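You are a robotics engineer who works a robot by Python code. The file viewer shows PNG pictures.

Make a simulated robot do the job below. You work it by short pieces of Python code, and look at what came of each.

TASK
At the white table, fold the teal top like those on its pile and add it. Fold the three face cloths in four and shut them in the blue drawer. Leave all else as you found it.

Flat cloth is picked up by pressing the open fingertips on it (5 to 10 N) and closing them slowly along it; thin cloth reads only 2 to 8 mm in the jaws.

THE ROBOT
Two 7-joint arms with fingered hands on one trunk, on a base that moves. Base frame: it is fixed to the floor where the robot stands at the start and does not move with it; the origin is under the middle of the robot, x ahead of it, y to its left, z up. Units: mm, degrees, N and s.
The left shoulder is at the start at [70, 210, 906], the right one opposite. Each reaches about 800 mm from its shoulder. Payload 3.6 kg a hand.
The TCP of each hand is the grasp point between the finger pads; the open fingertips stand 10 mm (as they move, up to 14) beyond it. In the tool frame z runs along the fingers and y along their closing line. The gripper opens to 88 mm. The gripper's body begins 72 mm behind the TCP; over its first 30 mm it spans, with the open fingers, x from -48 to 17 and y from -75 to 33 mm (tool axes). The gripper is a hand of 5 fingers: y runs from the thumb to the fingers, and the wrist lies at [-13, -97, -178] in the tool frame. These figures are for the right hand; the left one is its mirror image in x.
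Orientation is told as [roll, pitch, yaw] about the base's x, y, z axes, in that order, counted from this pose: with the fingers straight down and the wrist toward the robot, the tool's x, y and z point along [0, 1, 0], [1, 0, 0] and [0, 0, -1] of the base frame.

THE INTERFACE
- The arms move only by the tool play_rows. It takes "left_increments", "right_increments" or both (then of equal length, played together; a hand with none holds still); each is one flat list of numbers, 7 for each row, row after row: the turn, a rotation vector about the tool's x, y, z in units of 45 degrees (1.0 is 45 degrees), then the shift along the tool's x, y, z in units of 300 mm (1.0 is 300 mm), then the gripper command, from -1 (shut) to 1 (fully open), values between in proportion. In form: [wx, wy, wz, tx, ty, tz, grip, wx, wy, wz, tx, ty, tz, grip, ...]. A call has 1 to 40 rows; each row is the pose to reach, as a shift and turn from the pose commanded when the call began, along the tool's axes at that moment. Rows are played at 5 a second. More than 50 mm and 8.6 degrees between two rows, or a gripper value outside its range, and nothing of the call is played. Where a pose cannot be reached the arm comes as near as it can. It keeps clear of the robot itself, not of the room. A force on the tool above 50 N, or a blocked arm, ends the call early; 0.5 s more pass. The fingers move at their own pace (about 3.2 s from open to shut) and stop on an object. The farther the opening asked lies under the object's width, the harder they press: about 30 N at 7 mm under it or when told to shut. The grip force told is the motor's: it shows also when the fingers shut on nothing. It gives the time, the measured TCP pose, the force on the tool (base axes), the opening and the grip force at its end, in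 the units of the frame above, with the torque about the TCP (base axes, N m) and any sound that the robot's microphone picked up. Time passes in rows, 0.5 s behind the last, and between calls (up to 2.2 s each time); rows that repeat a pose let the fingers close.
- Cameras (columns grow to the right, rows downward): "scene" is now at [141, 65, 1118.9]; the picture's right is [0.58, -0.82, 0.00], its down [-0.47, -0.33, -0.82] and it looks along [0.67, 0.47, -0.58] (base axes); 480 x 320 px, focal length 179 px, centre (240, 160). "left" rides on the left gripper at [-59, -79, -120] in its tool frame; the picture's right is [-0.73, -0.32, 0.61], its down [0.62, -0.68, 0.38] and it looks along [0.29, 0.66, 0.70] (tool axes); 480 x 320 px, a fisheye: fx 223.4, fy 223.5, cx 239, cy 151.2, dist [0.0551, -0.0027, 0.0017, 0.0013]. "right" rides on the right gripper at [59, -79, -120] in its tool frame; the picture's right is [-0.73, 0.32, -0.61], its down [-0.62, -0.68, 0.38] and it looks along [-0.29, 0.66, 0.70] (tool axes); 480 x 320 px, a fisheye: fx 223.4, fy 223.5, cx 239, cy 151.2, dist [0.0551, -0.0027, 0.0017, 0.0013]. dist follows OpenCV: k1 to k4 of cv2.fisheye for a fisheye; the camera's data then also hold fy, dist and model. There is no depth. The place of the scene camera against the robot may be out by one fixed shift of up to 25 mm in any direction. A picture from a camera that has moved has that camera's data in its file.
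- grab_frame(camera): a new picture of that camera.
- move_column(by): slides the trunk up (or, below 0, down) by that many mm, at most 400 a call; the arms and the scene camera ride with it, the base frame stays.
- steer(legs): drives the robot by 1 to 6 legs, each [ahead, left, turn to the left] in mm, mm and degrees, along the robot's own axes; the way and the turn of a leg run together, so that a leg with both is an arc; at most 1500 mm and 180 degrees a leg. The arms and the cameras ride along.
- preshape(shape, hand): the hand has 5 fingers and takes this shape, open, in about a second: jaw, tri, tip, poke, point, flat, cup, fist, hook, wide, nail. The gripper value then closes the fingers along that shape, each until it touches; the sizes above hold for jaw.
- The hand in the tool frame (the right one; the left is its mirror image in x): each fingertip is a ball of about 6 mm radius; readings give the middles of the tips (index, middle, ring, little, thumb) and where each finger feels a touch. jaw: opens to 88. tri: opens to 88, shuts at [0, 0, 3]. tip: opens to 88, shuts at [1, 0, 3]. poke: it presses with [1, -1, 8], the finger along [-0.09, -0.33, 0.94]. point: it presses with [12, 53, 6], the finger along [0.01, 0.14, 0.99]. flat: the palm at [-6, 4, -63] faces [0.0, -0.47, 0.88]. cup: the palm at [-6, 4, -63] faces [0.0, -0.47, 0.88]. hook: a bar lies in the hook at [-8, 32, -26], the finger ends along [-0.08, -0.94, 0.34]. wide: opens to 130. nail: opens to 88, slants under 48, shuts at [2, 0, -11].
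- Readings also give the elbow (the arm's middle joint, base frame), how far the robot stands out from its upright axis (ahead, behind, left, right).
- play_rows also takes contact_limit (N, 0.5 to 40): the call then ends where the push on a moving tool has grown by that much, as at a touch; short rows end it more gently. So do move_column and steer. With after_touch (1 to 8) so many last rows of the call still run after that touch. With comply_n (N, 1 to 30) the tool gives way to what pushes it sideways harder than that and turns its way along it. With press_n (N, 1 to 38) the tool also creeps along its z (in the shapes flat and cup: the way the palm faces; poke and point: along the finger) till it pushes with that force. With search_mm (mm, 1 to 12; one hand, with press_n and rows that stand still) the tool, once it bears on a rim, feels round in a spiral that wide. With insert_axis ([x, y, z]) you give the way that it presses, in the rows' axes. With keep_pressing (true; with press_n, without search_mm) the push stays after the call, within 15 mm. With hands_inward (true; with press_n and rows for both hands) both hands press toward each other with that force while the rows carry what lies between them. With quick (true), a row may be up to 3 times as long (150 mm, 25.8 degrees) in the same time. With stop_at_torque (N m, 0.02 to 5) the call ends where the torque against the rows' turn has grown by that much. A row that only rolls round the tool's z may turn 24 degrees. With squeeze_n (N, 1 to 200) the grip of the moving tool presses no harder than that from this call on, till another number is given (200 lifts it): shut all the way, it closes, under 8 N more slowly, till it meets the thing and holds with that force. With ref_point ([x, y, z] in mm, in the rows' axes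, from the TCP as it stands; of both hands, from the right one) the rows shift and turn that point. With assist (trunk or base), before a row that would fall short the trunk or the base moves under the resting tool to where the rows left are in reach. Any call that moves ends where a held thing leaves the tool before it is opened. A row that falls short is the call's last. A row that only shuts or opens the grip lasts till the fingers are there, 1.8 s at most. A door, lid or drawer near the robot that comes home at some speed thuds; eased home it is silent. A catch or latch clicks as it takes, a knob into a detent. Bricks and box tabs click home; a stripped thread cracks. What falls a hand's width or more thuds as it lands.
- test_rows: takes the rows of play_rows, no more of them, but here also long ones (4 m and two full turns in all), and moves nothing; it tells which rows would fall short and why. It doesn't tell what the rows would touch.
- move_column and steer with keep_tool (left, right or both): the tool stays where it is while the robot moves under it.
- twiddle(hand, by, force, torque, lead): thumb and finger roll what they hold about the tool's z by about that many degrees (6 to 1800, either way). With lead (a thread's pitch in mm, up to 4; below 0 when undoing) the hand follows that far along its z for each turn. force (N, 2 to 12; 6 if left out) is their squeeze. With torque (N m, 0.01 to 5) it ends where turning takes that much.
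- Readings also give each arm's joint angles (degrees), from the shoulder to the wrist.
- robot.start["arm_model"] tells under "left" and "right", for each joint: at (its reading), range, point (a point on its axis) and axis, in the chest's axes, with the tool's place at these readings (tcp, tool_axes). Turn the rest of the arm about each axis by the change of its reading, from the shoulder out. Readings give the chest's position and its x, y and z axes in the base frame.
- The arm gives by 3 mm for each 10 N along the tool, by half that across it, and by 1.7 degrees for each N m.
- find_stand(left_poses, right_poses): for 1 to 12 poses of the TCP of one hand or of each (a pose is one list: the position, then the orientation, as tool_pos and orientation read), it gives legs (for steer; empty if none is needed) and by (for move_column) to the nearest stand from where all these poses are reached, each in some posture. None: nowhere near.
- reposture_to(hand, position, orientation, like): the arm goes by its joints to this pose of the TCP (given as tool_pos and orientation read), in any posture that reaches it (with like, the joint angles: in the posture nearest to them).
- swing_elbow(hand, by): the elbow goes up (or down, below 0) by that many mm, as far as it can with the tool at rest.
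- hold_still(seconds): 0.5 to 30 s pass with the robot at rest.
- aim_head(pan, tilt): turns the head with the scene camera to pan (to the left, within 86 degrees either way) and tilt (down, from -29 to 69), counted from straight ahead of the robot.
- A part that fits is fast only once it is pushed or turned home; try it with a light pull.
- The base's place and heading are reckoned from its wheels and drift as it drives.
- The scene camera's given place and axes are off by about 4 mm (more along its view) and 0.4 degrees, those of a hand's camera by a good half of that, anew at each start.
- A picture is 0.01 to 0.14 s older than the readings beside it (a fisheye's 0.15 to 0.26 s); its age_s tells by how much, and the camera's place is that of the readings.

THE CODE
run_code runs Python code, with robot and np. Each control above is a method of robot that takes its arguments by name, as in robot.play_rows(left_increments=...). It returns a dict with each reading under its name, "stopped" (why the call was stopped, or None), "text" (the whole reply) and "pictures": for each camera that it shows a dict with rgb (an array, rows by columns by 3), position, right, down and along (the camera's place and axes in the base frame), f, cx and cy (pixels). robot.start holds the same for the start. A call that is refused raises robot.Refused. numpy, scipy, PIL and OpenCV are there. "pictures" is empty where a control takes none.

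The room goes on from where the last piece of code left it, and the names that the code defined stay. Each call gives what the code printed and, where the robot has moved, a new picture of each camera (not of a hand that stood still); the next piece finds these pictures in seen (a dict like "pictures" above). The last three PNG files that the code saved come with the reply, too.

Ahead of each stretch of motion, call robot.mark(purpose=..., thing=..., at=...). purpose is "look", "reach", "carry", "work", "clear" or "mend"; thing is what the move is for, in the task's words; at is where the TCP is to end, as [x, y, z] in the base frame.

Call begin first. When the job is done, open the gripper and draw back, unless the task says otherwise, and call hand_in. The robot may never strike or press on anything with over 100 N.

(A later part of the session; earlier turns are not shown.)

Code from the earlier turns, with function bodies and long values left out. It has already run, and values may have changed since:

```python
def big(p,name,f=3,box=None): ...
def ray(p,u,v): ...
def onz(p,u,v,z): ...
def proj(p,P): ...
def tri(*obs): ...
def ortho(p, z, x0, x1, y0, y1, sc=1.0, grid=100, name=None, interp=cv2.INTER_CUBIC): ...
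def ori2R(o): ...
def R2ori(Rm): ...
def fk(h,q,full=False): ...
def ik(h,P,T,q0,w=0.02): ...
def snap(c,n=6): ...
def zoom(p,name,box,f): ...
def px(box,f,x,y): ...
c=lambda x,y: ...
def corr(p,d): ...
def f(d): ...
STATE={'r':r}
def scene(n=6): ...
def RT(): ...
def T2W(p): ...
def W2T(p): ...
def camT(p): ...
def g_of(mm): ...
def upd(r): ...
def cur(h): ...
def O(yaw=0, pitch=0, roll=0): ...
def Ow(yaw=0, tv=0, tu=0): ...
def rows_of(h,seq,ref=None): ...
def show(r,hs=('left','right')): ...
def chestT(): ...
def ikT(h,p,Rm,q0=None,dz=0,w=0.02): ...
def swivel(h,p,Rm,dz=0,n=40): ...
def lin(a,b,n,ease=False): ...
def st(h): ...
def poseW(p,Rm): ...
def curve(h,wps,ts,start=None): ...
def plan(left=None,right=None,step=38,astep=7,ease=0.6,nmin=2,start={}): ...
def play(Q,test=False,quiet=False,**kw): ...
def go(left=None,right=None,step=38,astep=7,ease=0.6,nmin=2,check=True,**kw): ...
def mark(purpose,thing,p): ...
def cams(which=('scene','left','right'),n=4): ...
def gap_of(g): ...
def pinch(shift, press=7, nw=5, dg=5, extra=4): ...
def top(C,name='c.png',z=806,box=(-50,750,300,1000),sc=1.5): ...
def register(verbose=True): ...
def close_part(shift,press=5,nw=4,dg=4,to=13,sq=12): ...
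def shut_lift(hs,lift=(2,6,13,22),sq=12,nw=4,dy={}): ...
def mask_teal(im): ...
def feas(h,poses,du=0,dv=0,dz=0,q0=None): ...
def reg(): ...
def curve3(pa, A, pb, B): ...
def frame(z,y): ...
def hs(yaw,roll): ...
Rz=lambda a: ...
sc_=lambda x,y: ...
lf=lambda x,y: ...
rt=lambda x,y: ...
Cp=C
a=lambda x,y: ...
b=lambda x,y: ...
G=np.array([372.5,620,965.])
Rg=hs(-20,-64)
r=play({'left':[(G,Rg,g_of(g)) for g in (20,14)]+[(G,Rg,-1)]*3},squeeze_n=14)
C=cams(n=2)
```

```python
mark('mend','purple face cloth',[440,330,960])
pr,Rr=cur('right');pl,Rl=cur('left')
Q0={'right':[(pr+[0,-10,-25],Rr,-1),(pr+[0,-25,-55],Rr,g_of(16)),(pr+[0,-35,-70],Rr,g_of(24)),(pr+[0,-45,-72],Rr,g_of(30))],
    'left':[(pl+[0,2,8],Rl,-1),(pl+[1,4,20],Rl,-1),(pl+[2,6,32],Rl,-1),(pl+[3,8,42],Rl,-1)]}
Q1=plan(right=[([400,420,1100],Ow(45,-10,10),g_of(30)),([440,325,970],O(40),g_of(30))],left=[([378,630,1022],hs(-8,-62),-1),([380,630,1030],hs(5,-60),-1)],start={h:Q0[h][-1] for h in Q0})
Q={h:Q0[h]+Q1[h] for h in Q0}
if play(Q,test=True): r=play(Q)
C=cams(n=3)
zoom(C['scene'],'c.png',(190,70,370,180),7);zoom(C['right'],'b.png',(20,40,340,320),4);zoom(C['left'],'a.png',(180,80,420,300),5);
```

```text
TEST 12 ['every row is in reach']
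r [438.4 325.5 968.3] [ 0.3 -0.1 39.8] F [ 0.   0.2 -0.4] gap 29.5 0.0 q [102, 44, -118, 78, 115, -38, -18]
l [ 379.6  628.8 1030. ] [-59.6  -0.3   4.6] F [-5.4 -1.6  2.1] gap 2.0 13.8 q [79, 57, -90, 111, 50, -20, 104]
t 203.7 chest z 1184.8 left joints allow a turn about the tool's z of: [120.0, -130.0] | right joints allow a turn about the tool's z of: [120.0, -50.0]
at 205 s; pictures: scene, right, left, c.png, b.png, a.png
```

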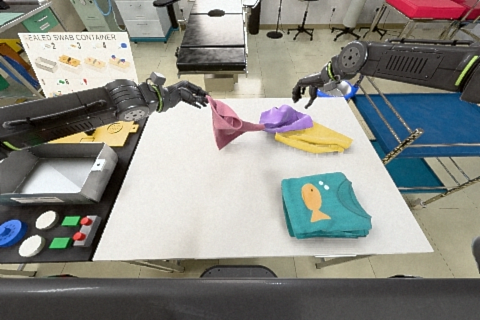

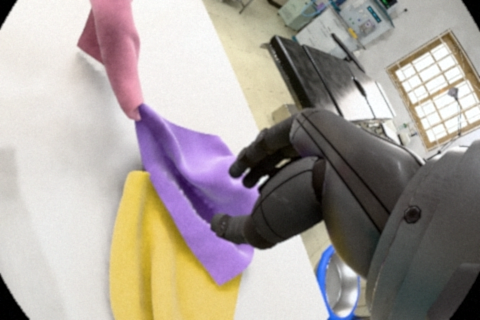

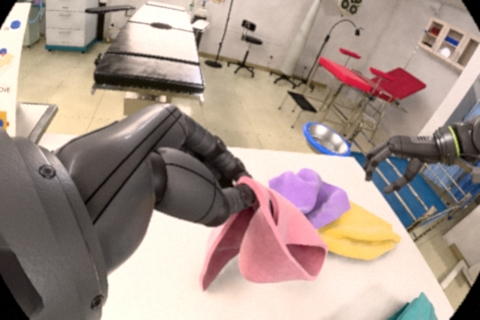

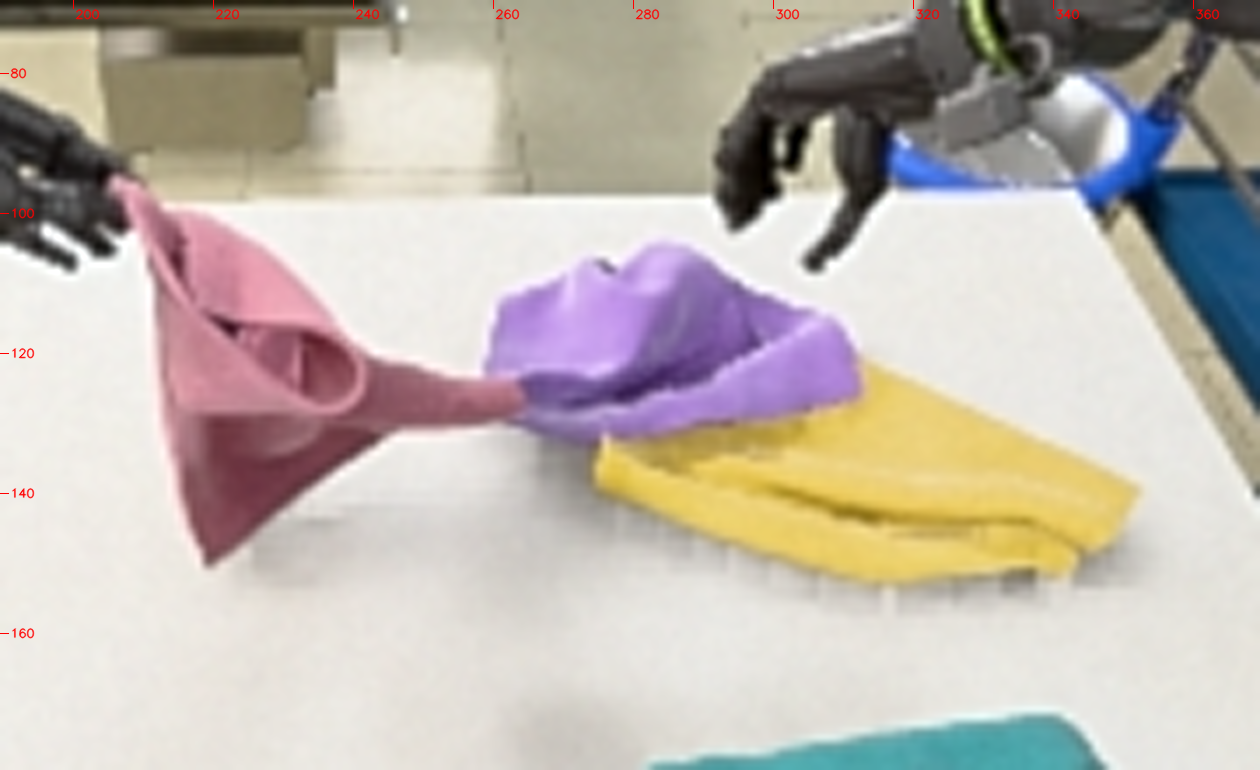

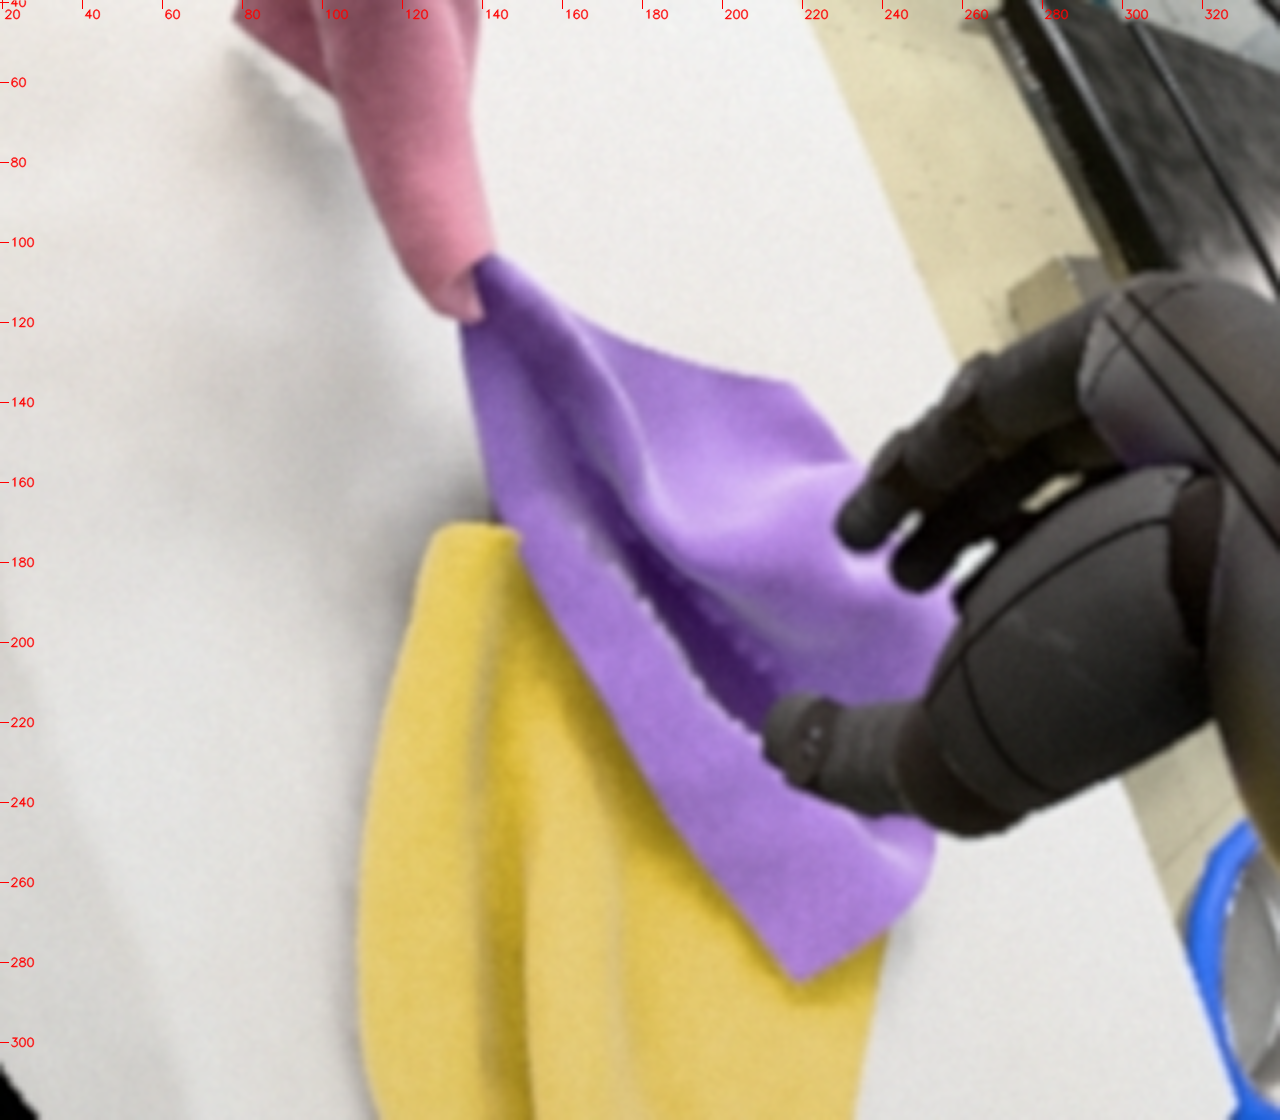

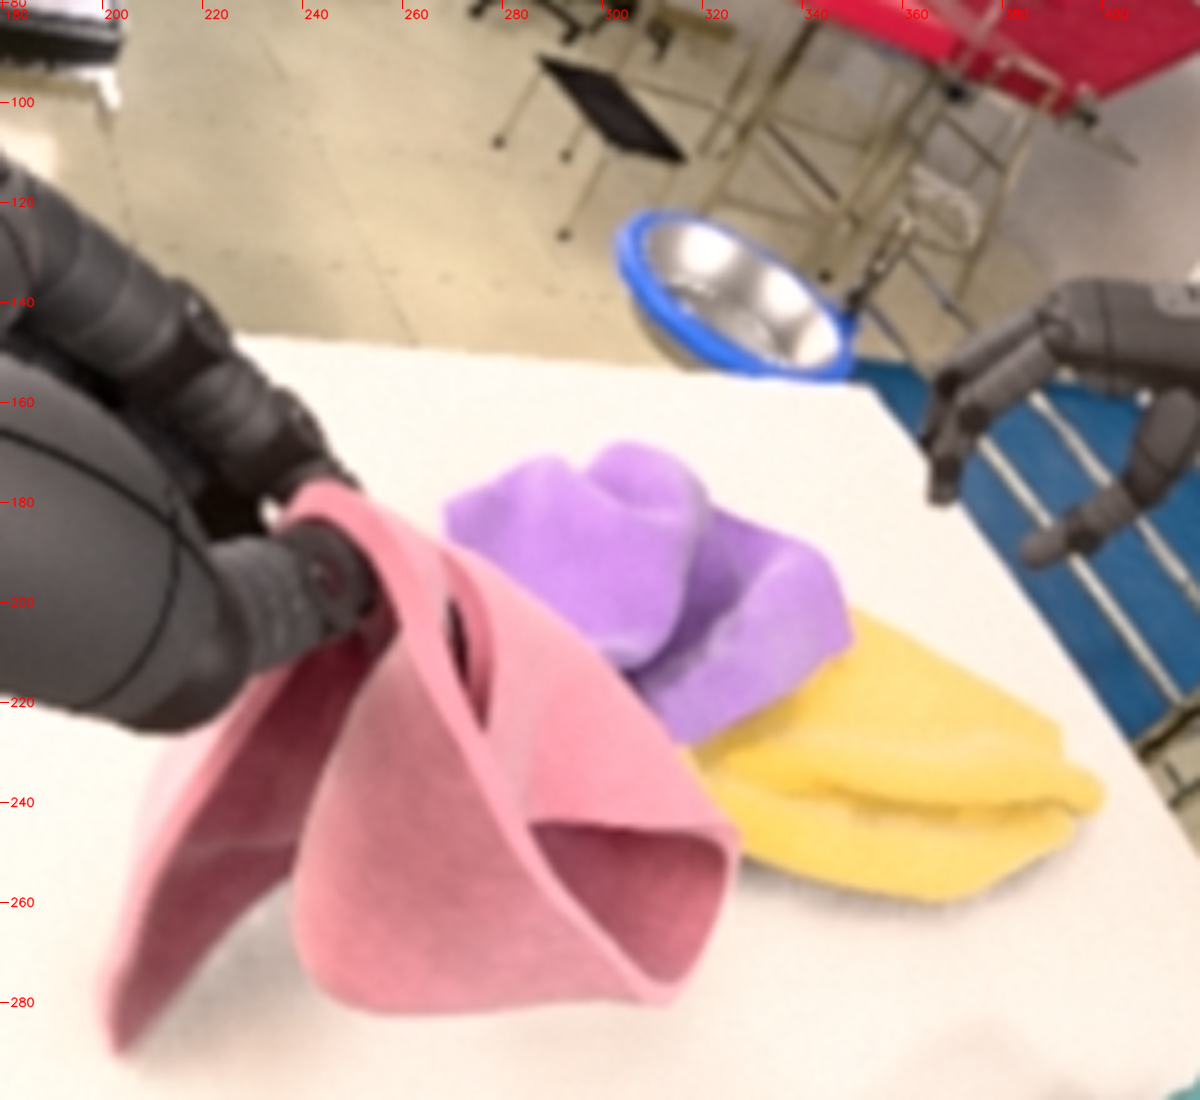

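```python
sc_=lambda x,y:px((190,70),7,x,y); lf=lambda x,y:px((180,80),5,x,y); rt=lambda x,y:px((20,40),4,x,y)
print('bottom',tri((C['scene'],*sc_(207,567)),(C['left'],*lf(118,1055)),(C['right'],*rt(235,18))))
print('loop',tri((C['scene'],*sc_(365,370)),(C['left'],*lf(738,840))))
print('slit',tri((C['scene'],*sc_(182,255)),(C['left'],*lf(462,640))))
print('snag',tri((C['scene'],*sc_(525,395)),(C['right'],*rt(480,290))))
print('purple corner',tri((C['scene'],*sc_(860,398)),(C['right'],*rt(797,982)),(C['left'],*lf(852,645))))
print('yellow spike',tri((C['scene'],*sc_(606,435)),(C['right'],*rt(520,535))))
zoom(C['scene'],'c.png',(195,85,275,155),15);zoom(C['right'],'b.png',(60,0,200,140),8);zoom(C['left'],'a.png',(220,160,340,300),8);
```

```text
bottom (array([369.5, 614.8, 808.3]), [2.7, 1.3, 3.2])
loop (array([346.6, 526.3, 974.5]), [1.4, 1.4])
slit (array([ 373.4,  603.5, 1016.2]), [1.6, 1.6])
snag (array([423.8, 439.3, 883.1]), [1.7, 1.7])
purple corner (array([486.3, 217.8, 812.5]), [1.1, 0.9, 1.2])
yellow spike (array([438.2, 384.5, 834.2]), [0.4, 0.4])
at 205 s; pictures: c.png, b.png, a.png
```

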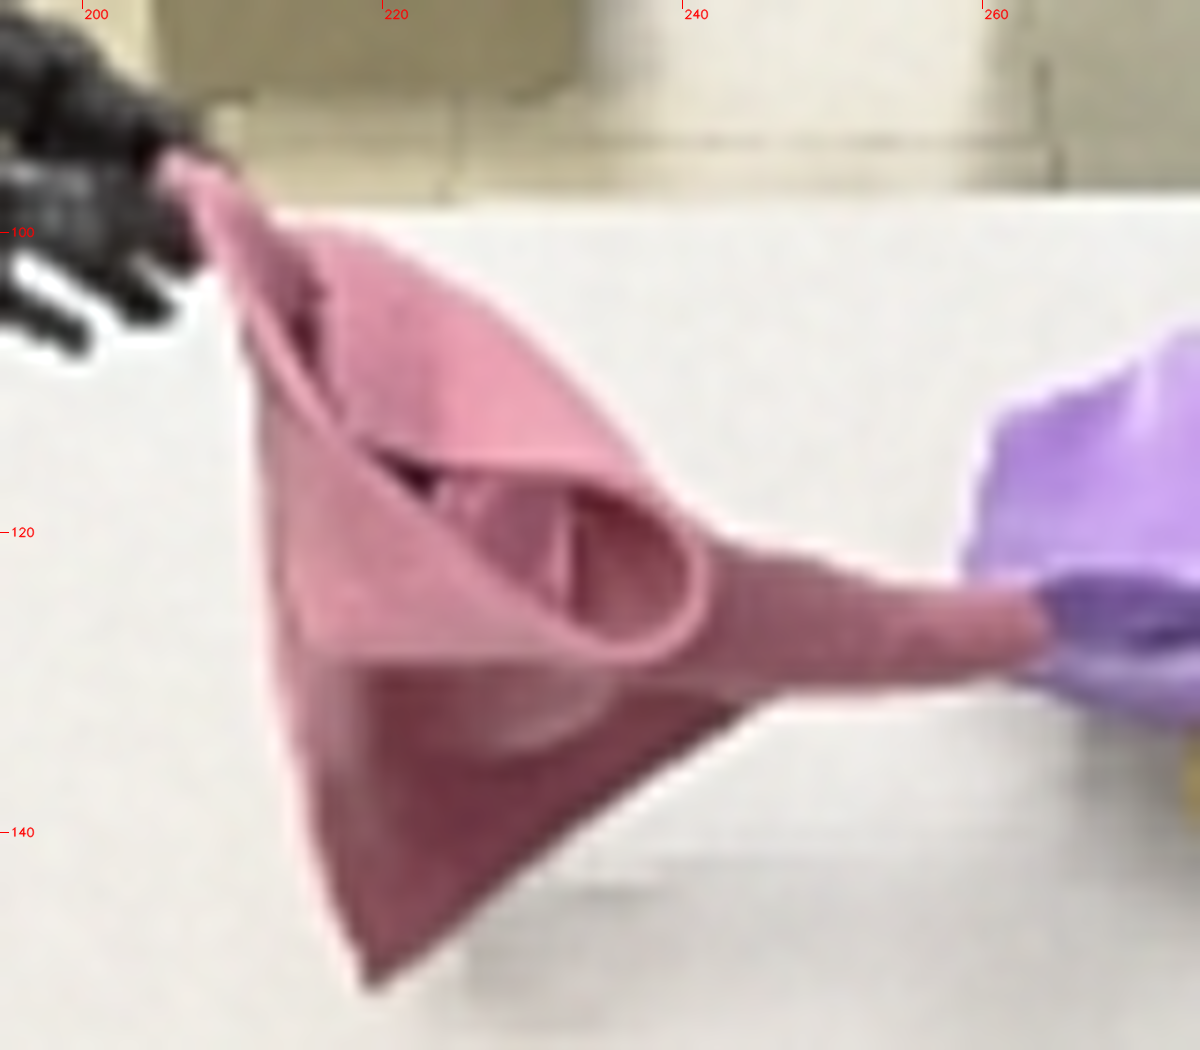

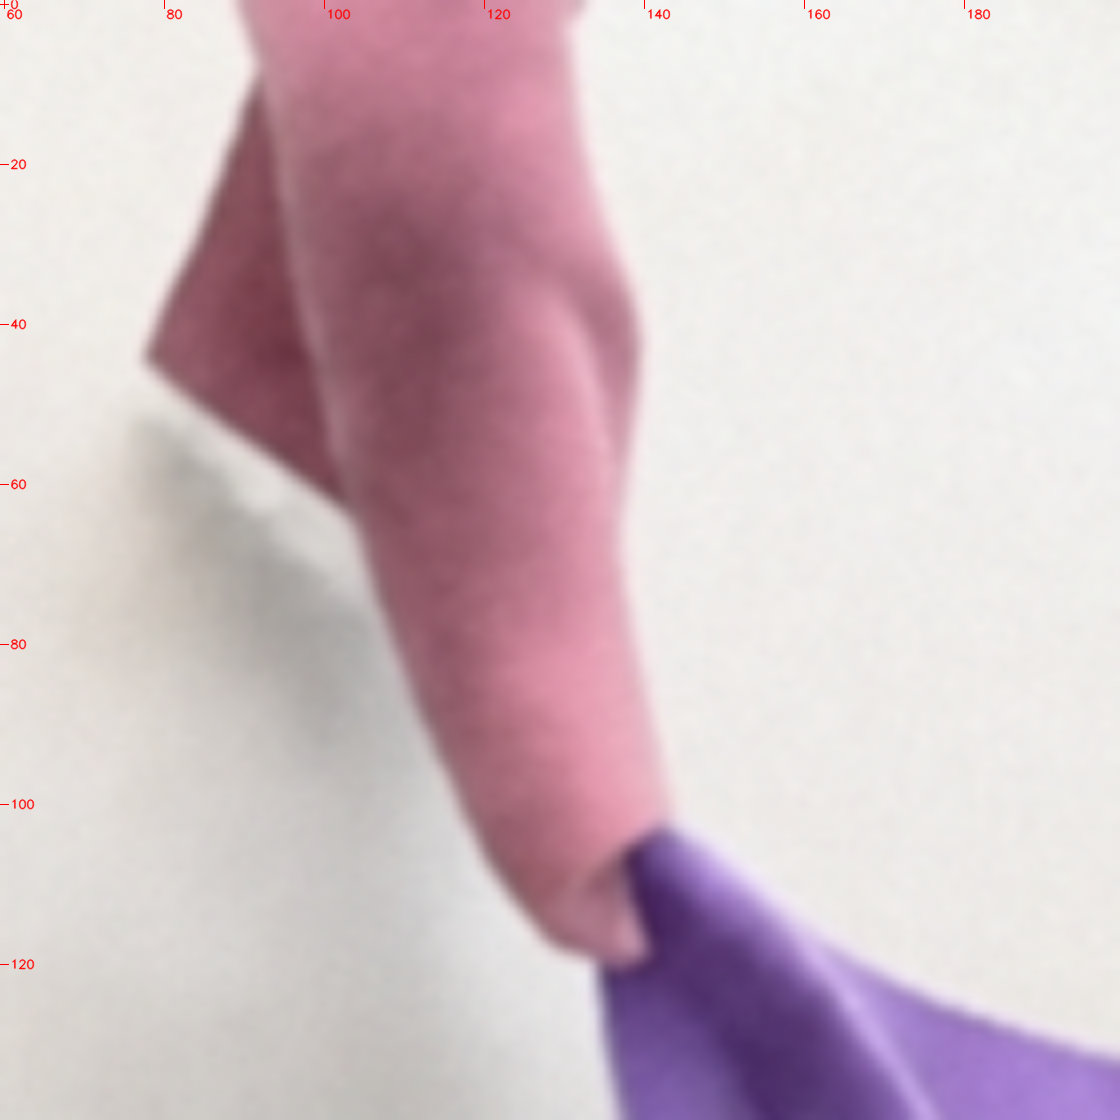

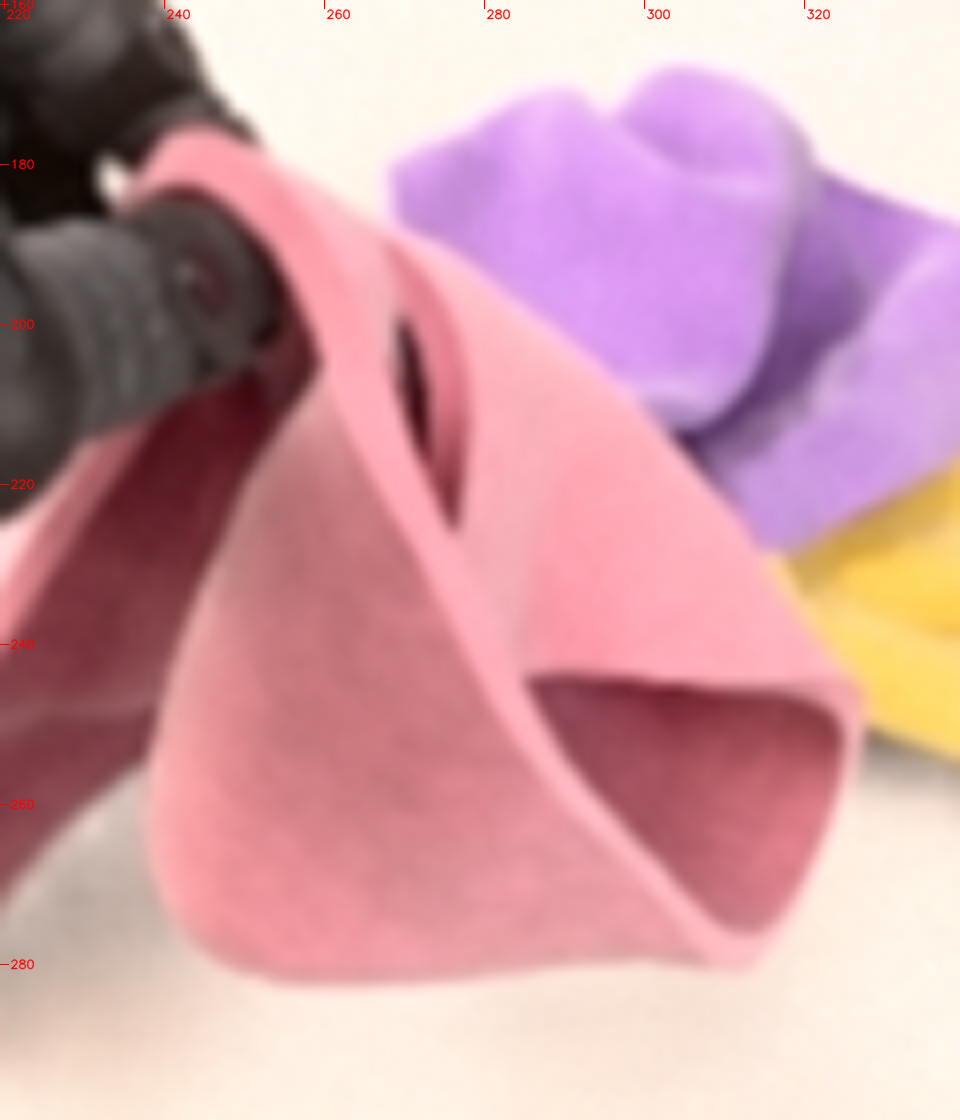

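```python
import time
C=cams()
for k in C: print(k,C[k]['position'].round(0),C[k]['along'].round(2))
zoom(C['scene'],'a.png',(0,0,480,320),3)
zoom(C['right'],'b.png',(0,0,480,320),3)
zoom(C['left'],'c.png',(0,0,480,320),3)
show(STATE['r'])
```

```text
scene [ -63.  542. 1356.] [ 0.6 -0.  -0.8]
left [ 294.  696. 1141.] [ 0.7 -0.4 -0.6]
right [ 341.  319. 1089.] [ 0.7  0.2 -0.7]
l [ 379.6  628.8 1030. ] [-59.6  -0.3   4.6] F [-5.4 -1.6  2.1] gap 2.0 13.8 q [79, 57, -90, 111, 50, -20, 104]
r [438.4 325.5 968.3] [ 0.3 -0.1 39.8] F [ 0.   0.2 -0.4] gap 29.5 0.0 q [102, 44, -118, 78, 115, -38, -18]
t 203.7 chest z 1184.8 left joints allow a turn about the tool's z of: [120.0, -130.0] | right joints allow a turn about the tool's z of: [120.0, -50.0]
at 205 s; pictures: a.png, b.png, c.png
```

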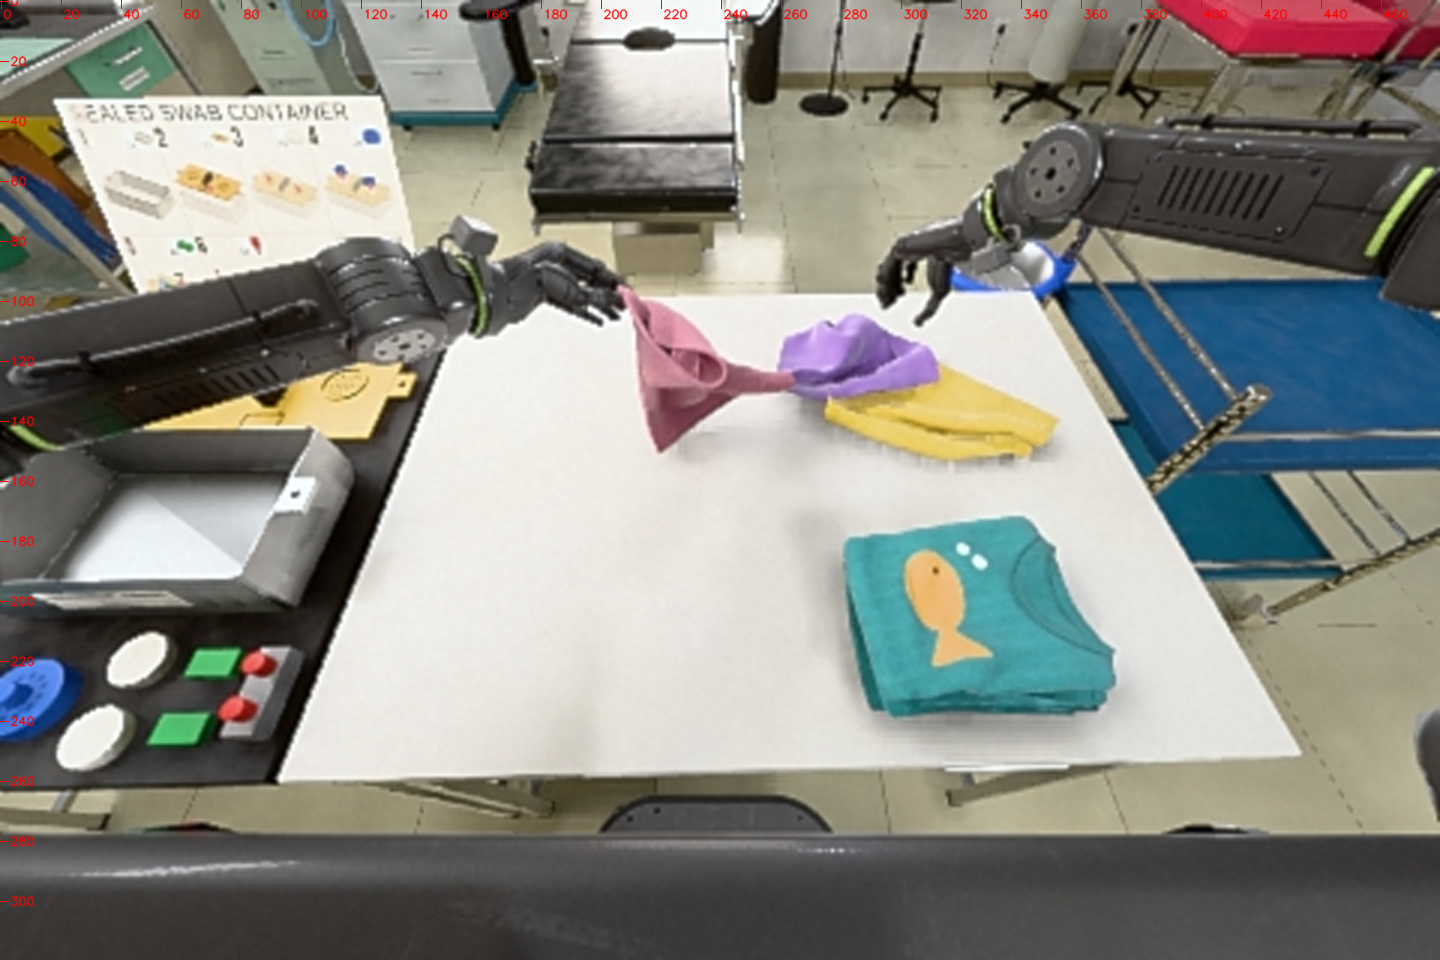

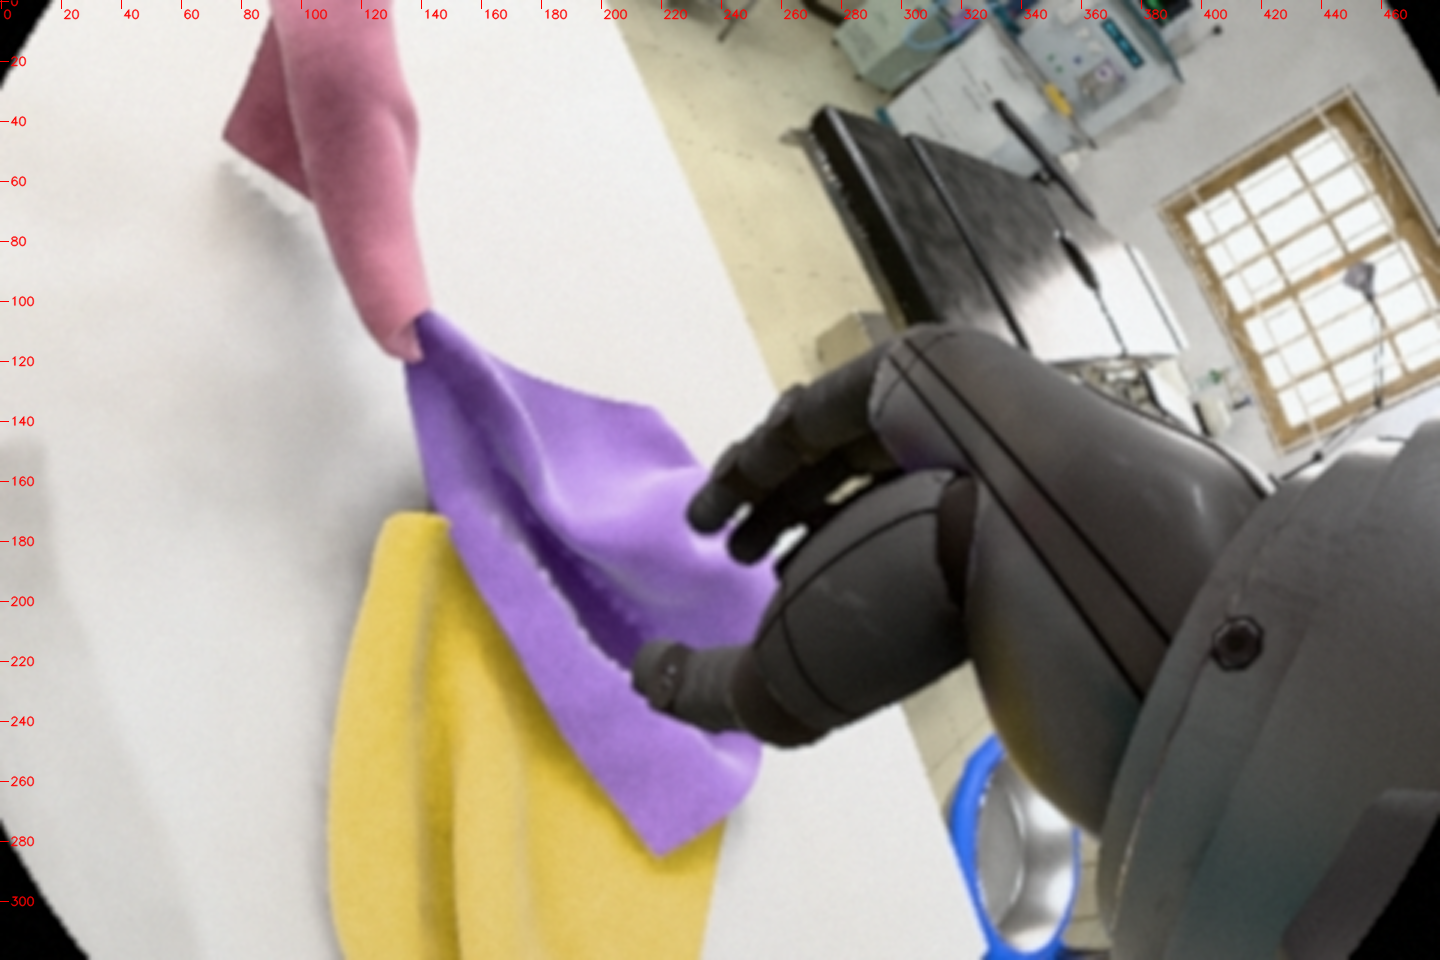

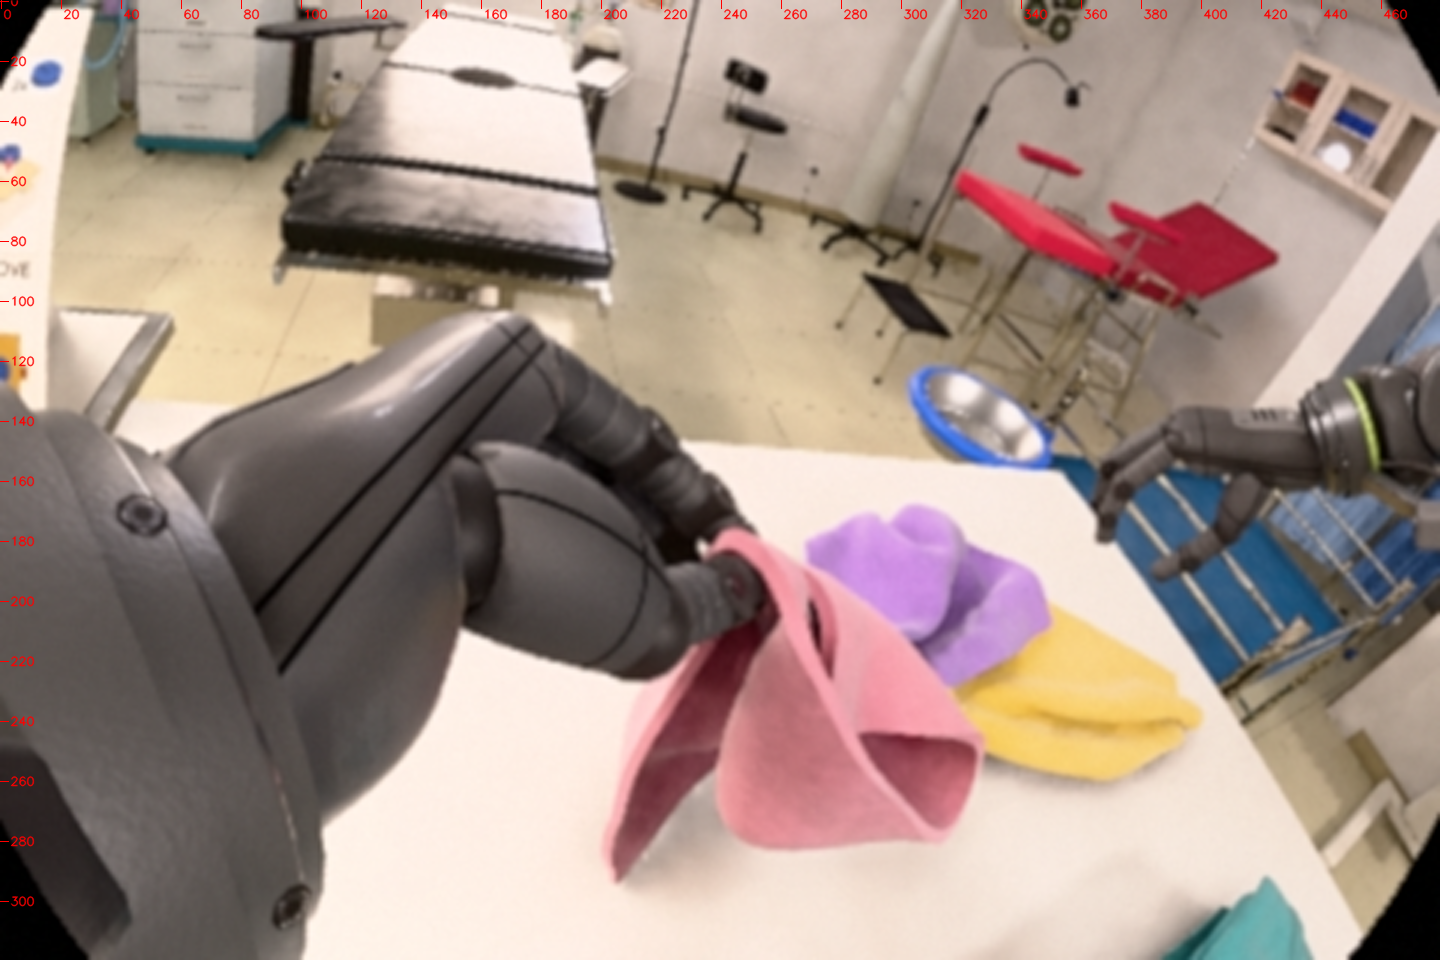

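```python
C=cams(n=10)
zoom(C['scene'],'a.png',(190,80,320,170),10)
zoom(C['left'],'b.png',(190,160,350,300),8)
zoom(C['right'],'c.png',(60,0,260,200),6)
print(STATE['r']['left_fingertips'])
```

```text
[[-4.0, 8.1, 4.0], [9.8, 3.8, 2.0], [23.2, 0.7, -0.5], [35.5, 3.2, -9.9], [-0.9, -0.7, -0.2]]
at 205 s; pictures: a.png, b.png, c.png
```

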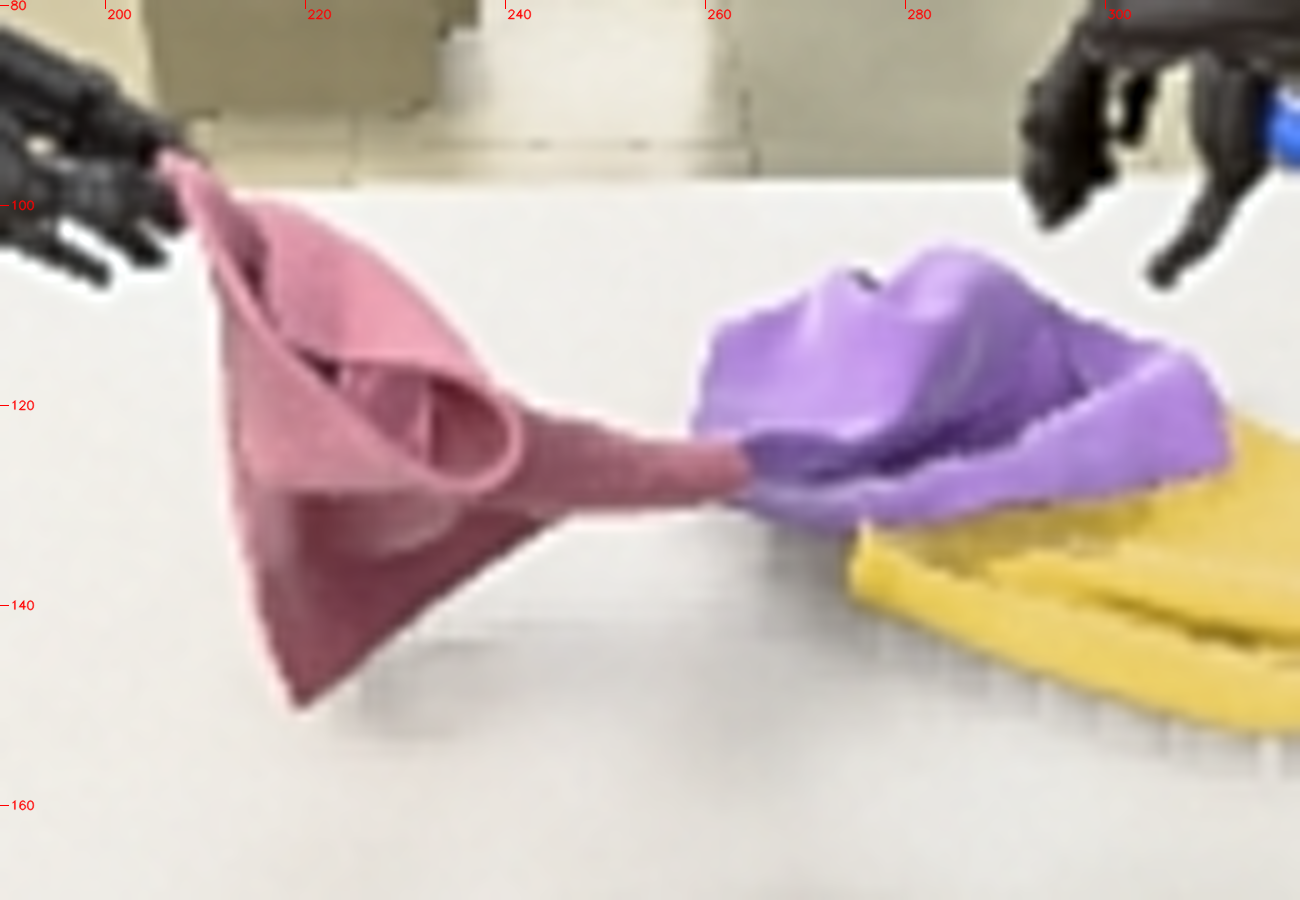

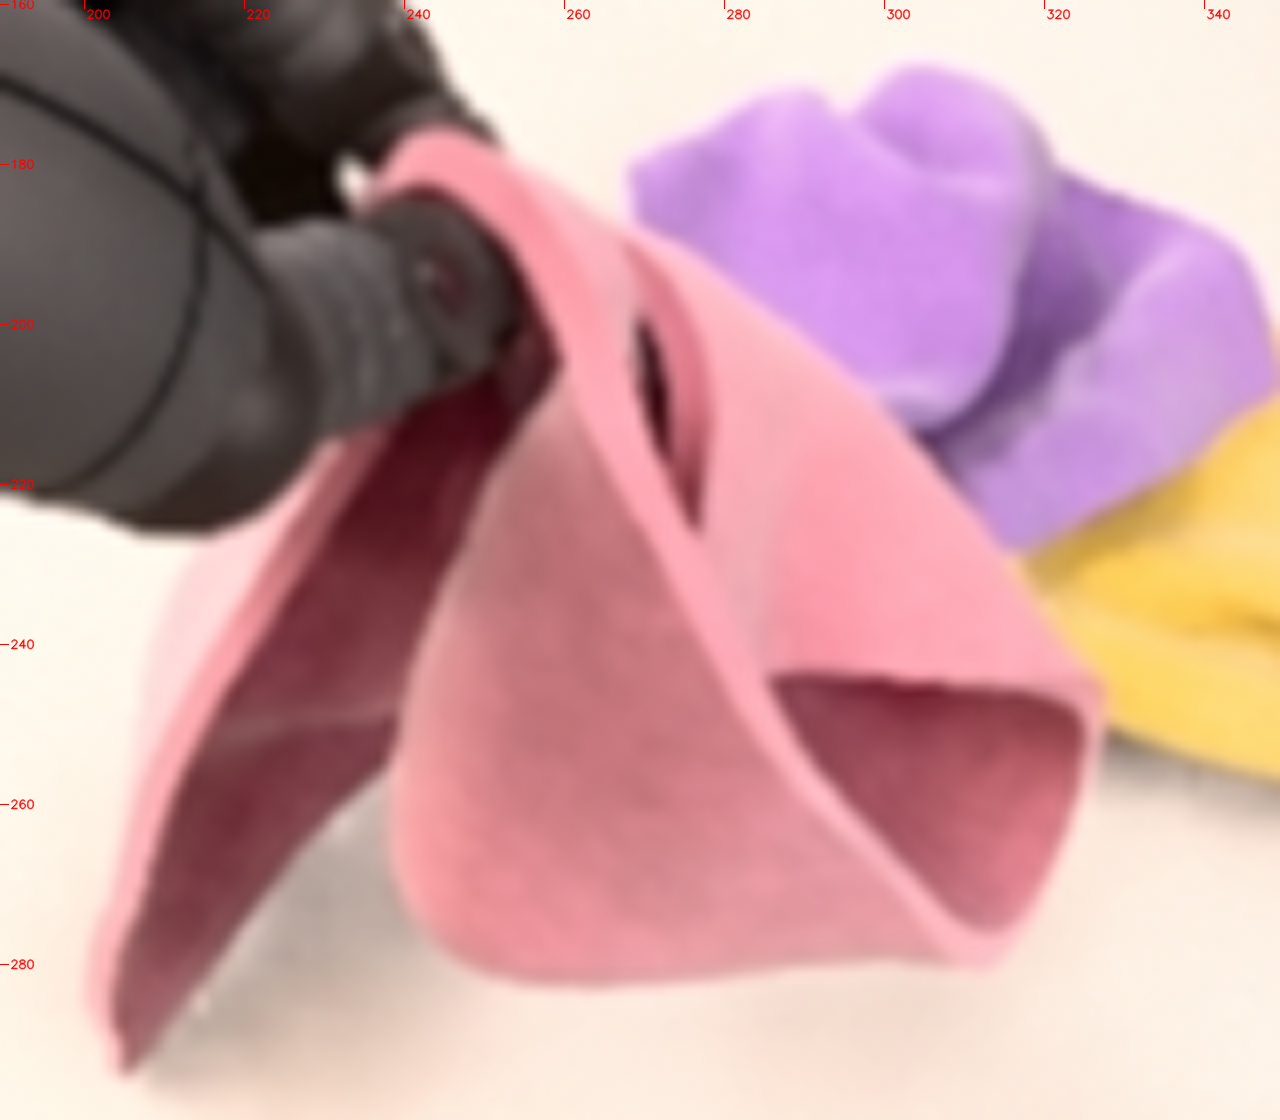

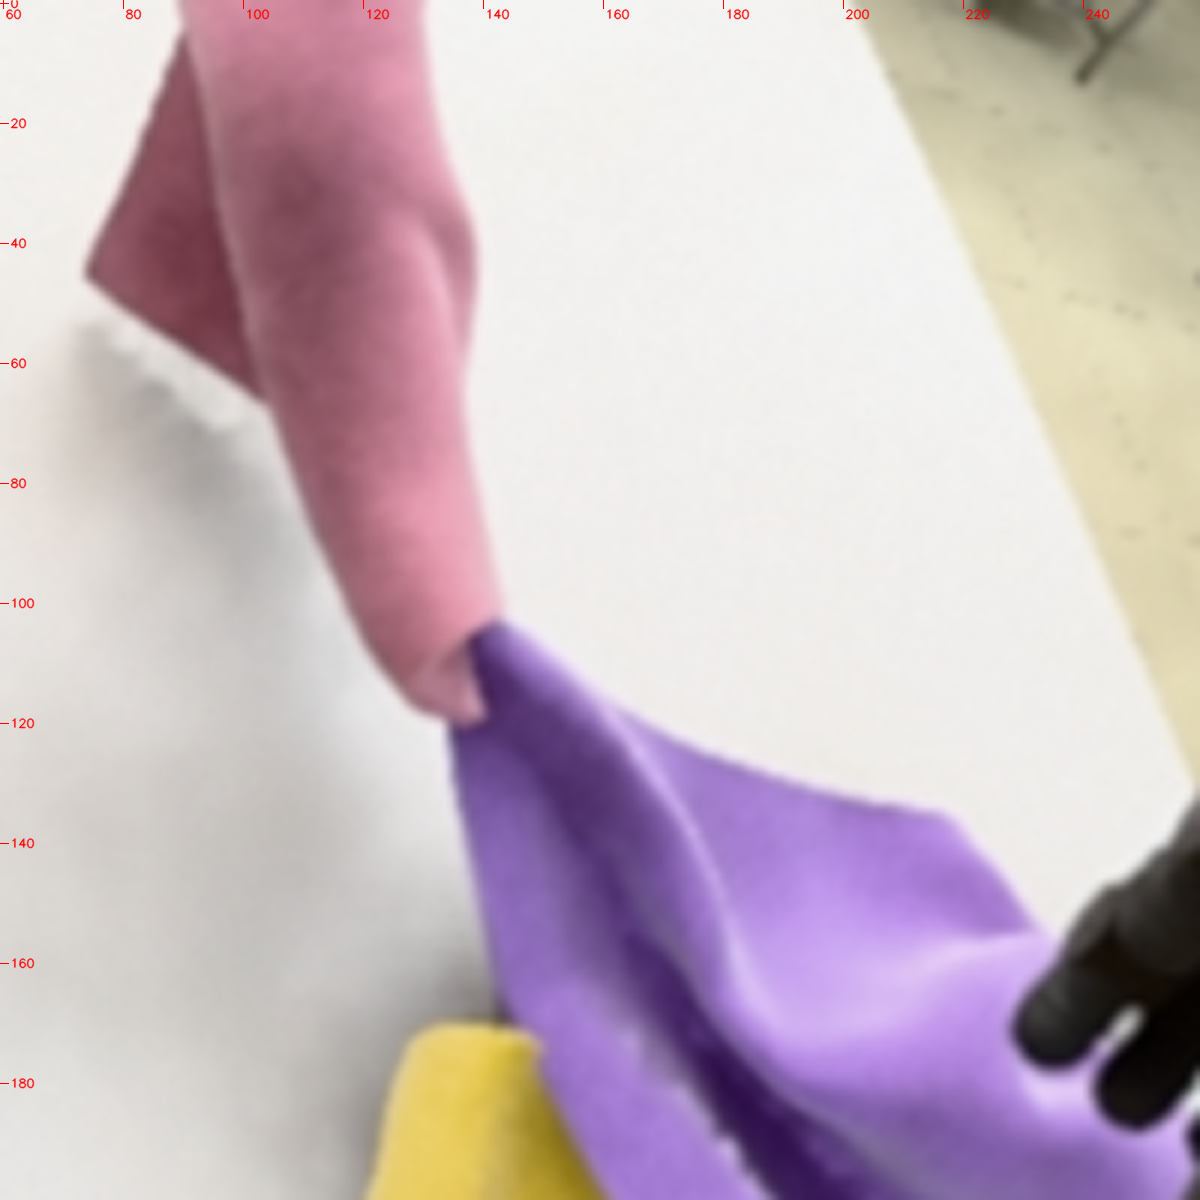

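```python
a=ortho(C['scene'],825,330,680,150,500,2,grid=50,name='a.png')
b=ortho(C['right'],825,330,680,150,500,2,grid=50,name='b.png')
c=ortho(C['left'],825,330,680,150,500,2,grid=50,name='c.png')
print(feas('left',[((380,629,1030),hs(5,-60)),((365,680,1120),hs(5,-60)),((350,720,1210),hs(5,-60))]))
```

```text
[(0, 0, 110, 33), (0, 0, 114, 29), (0, 0, 112, 31)]
at 205 s; pictures: a.png, b.png, c.png
```

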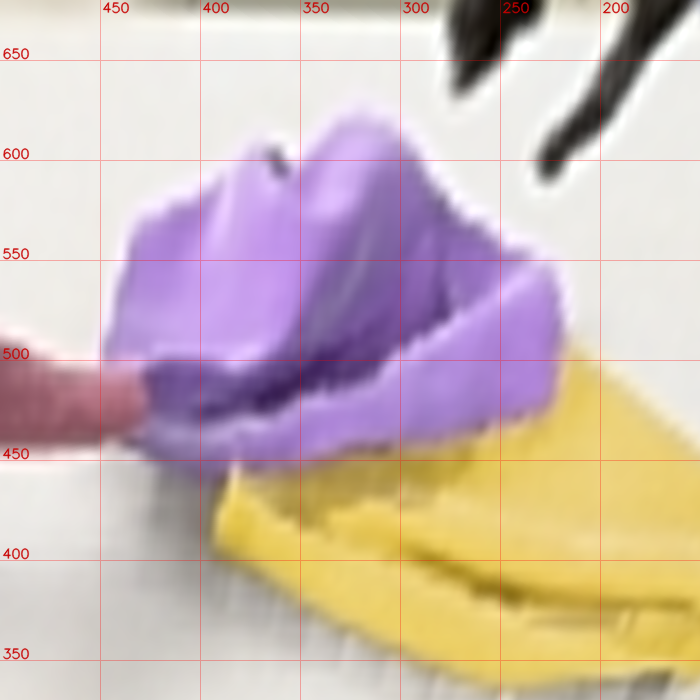

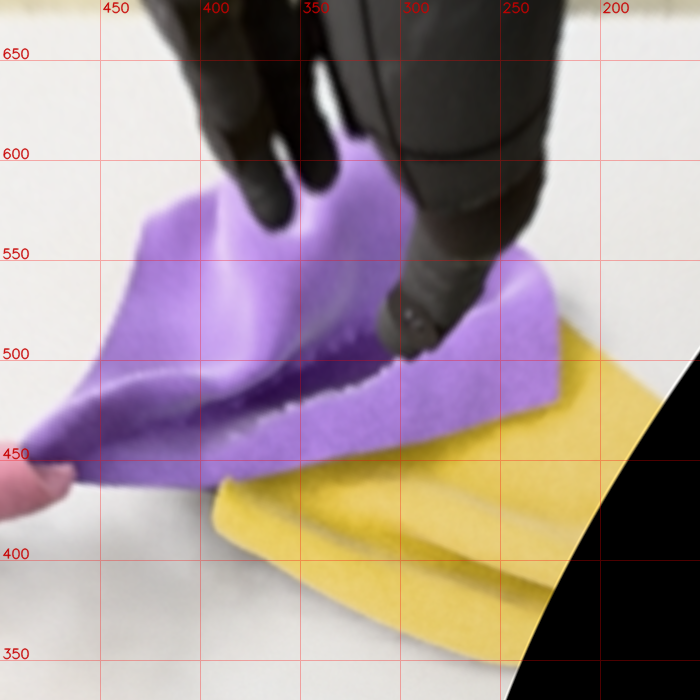

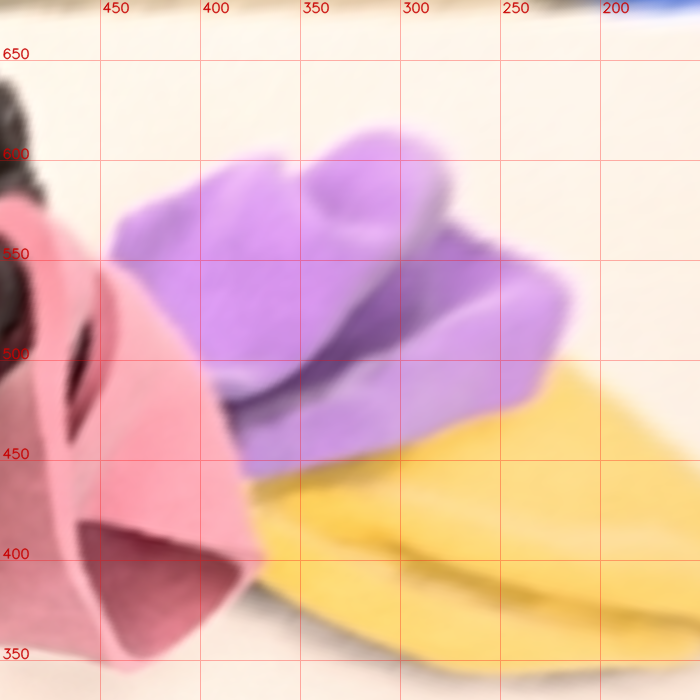

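```python
mark('work','purple face cloth (hold it down)',(470,335,815))
r=go(right=[((466,334,880),O(26),g_of(8)),((470,335,832),O(20),-1.)],step=32,squeeze_n=12)
rows=[[0,0,0,0,0,0,-1.]]*7
r=upd(robot.play_rows(right_increments=[float(x) for q in rows for x in q],press_n=9,keep_pressing=True));show(r)
print(r['right_fingertips'])
```

```text
TEST 5 ['every row is in reach']
r [469.9 333.8 831.8] [-0.1  0.1 20.2] F [ 0.   0.3 -0.6] gap 0.0 11.9 q [88, 32, -124, 65, 92, -22, 18]
t 207.3 chest z 1184.4 right joints allow a turn about the tool's z of: [0.0, 0.0]
l [ 379.2  629.3 1030. ] [-59.6  -0.2   4.6] F [-4.8 -1.8  2.2] gap 2.0 13.6 q [78, 57, -89, 110, 51, -20, 103]
r [470.  334.5 816.7] [-0.1 -0.1 20.2] F [ 0.5 -0.3  6.7] gap 0.0 11.2 q [86, 31, -123, 62, 92, -21, 17]
t 208.9 chest z 1184.6 left_mean force: [-4.79, -2.26, 2.16] | right_mean force: [0.32, 0.18, 2.01] | right_still pressing with: 9 | right joints allow a turn about the tool's z of: [0.0, 0.0]
[[2.3, 4.7, 4.0], [-8.9, -2.0, 3.0], [-23.2, -2.5, -0.3], [-35.8, 0.2, -11.3], [-1.9, -2.3, 2.9]]
at 209 s; pictures: scene, right
```

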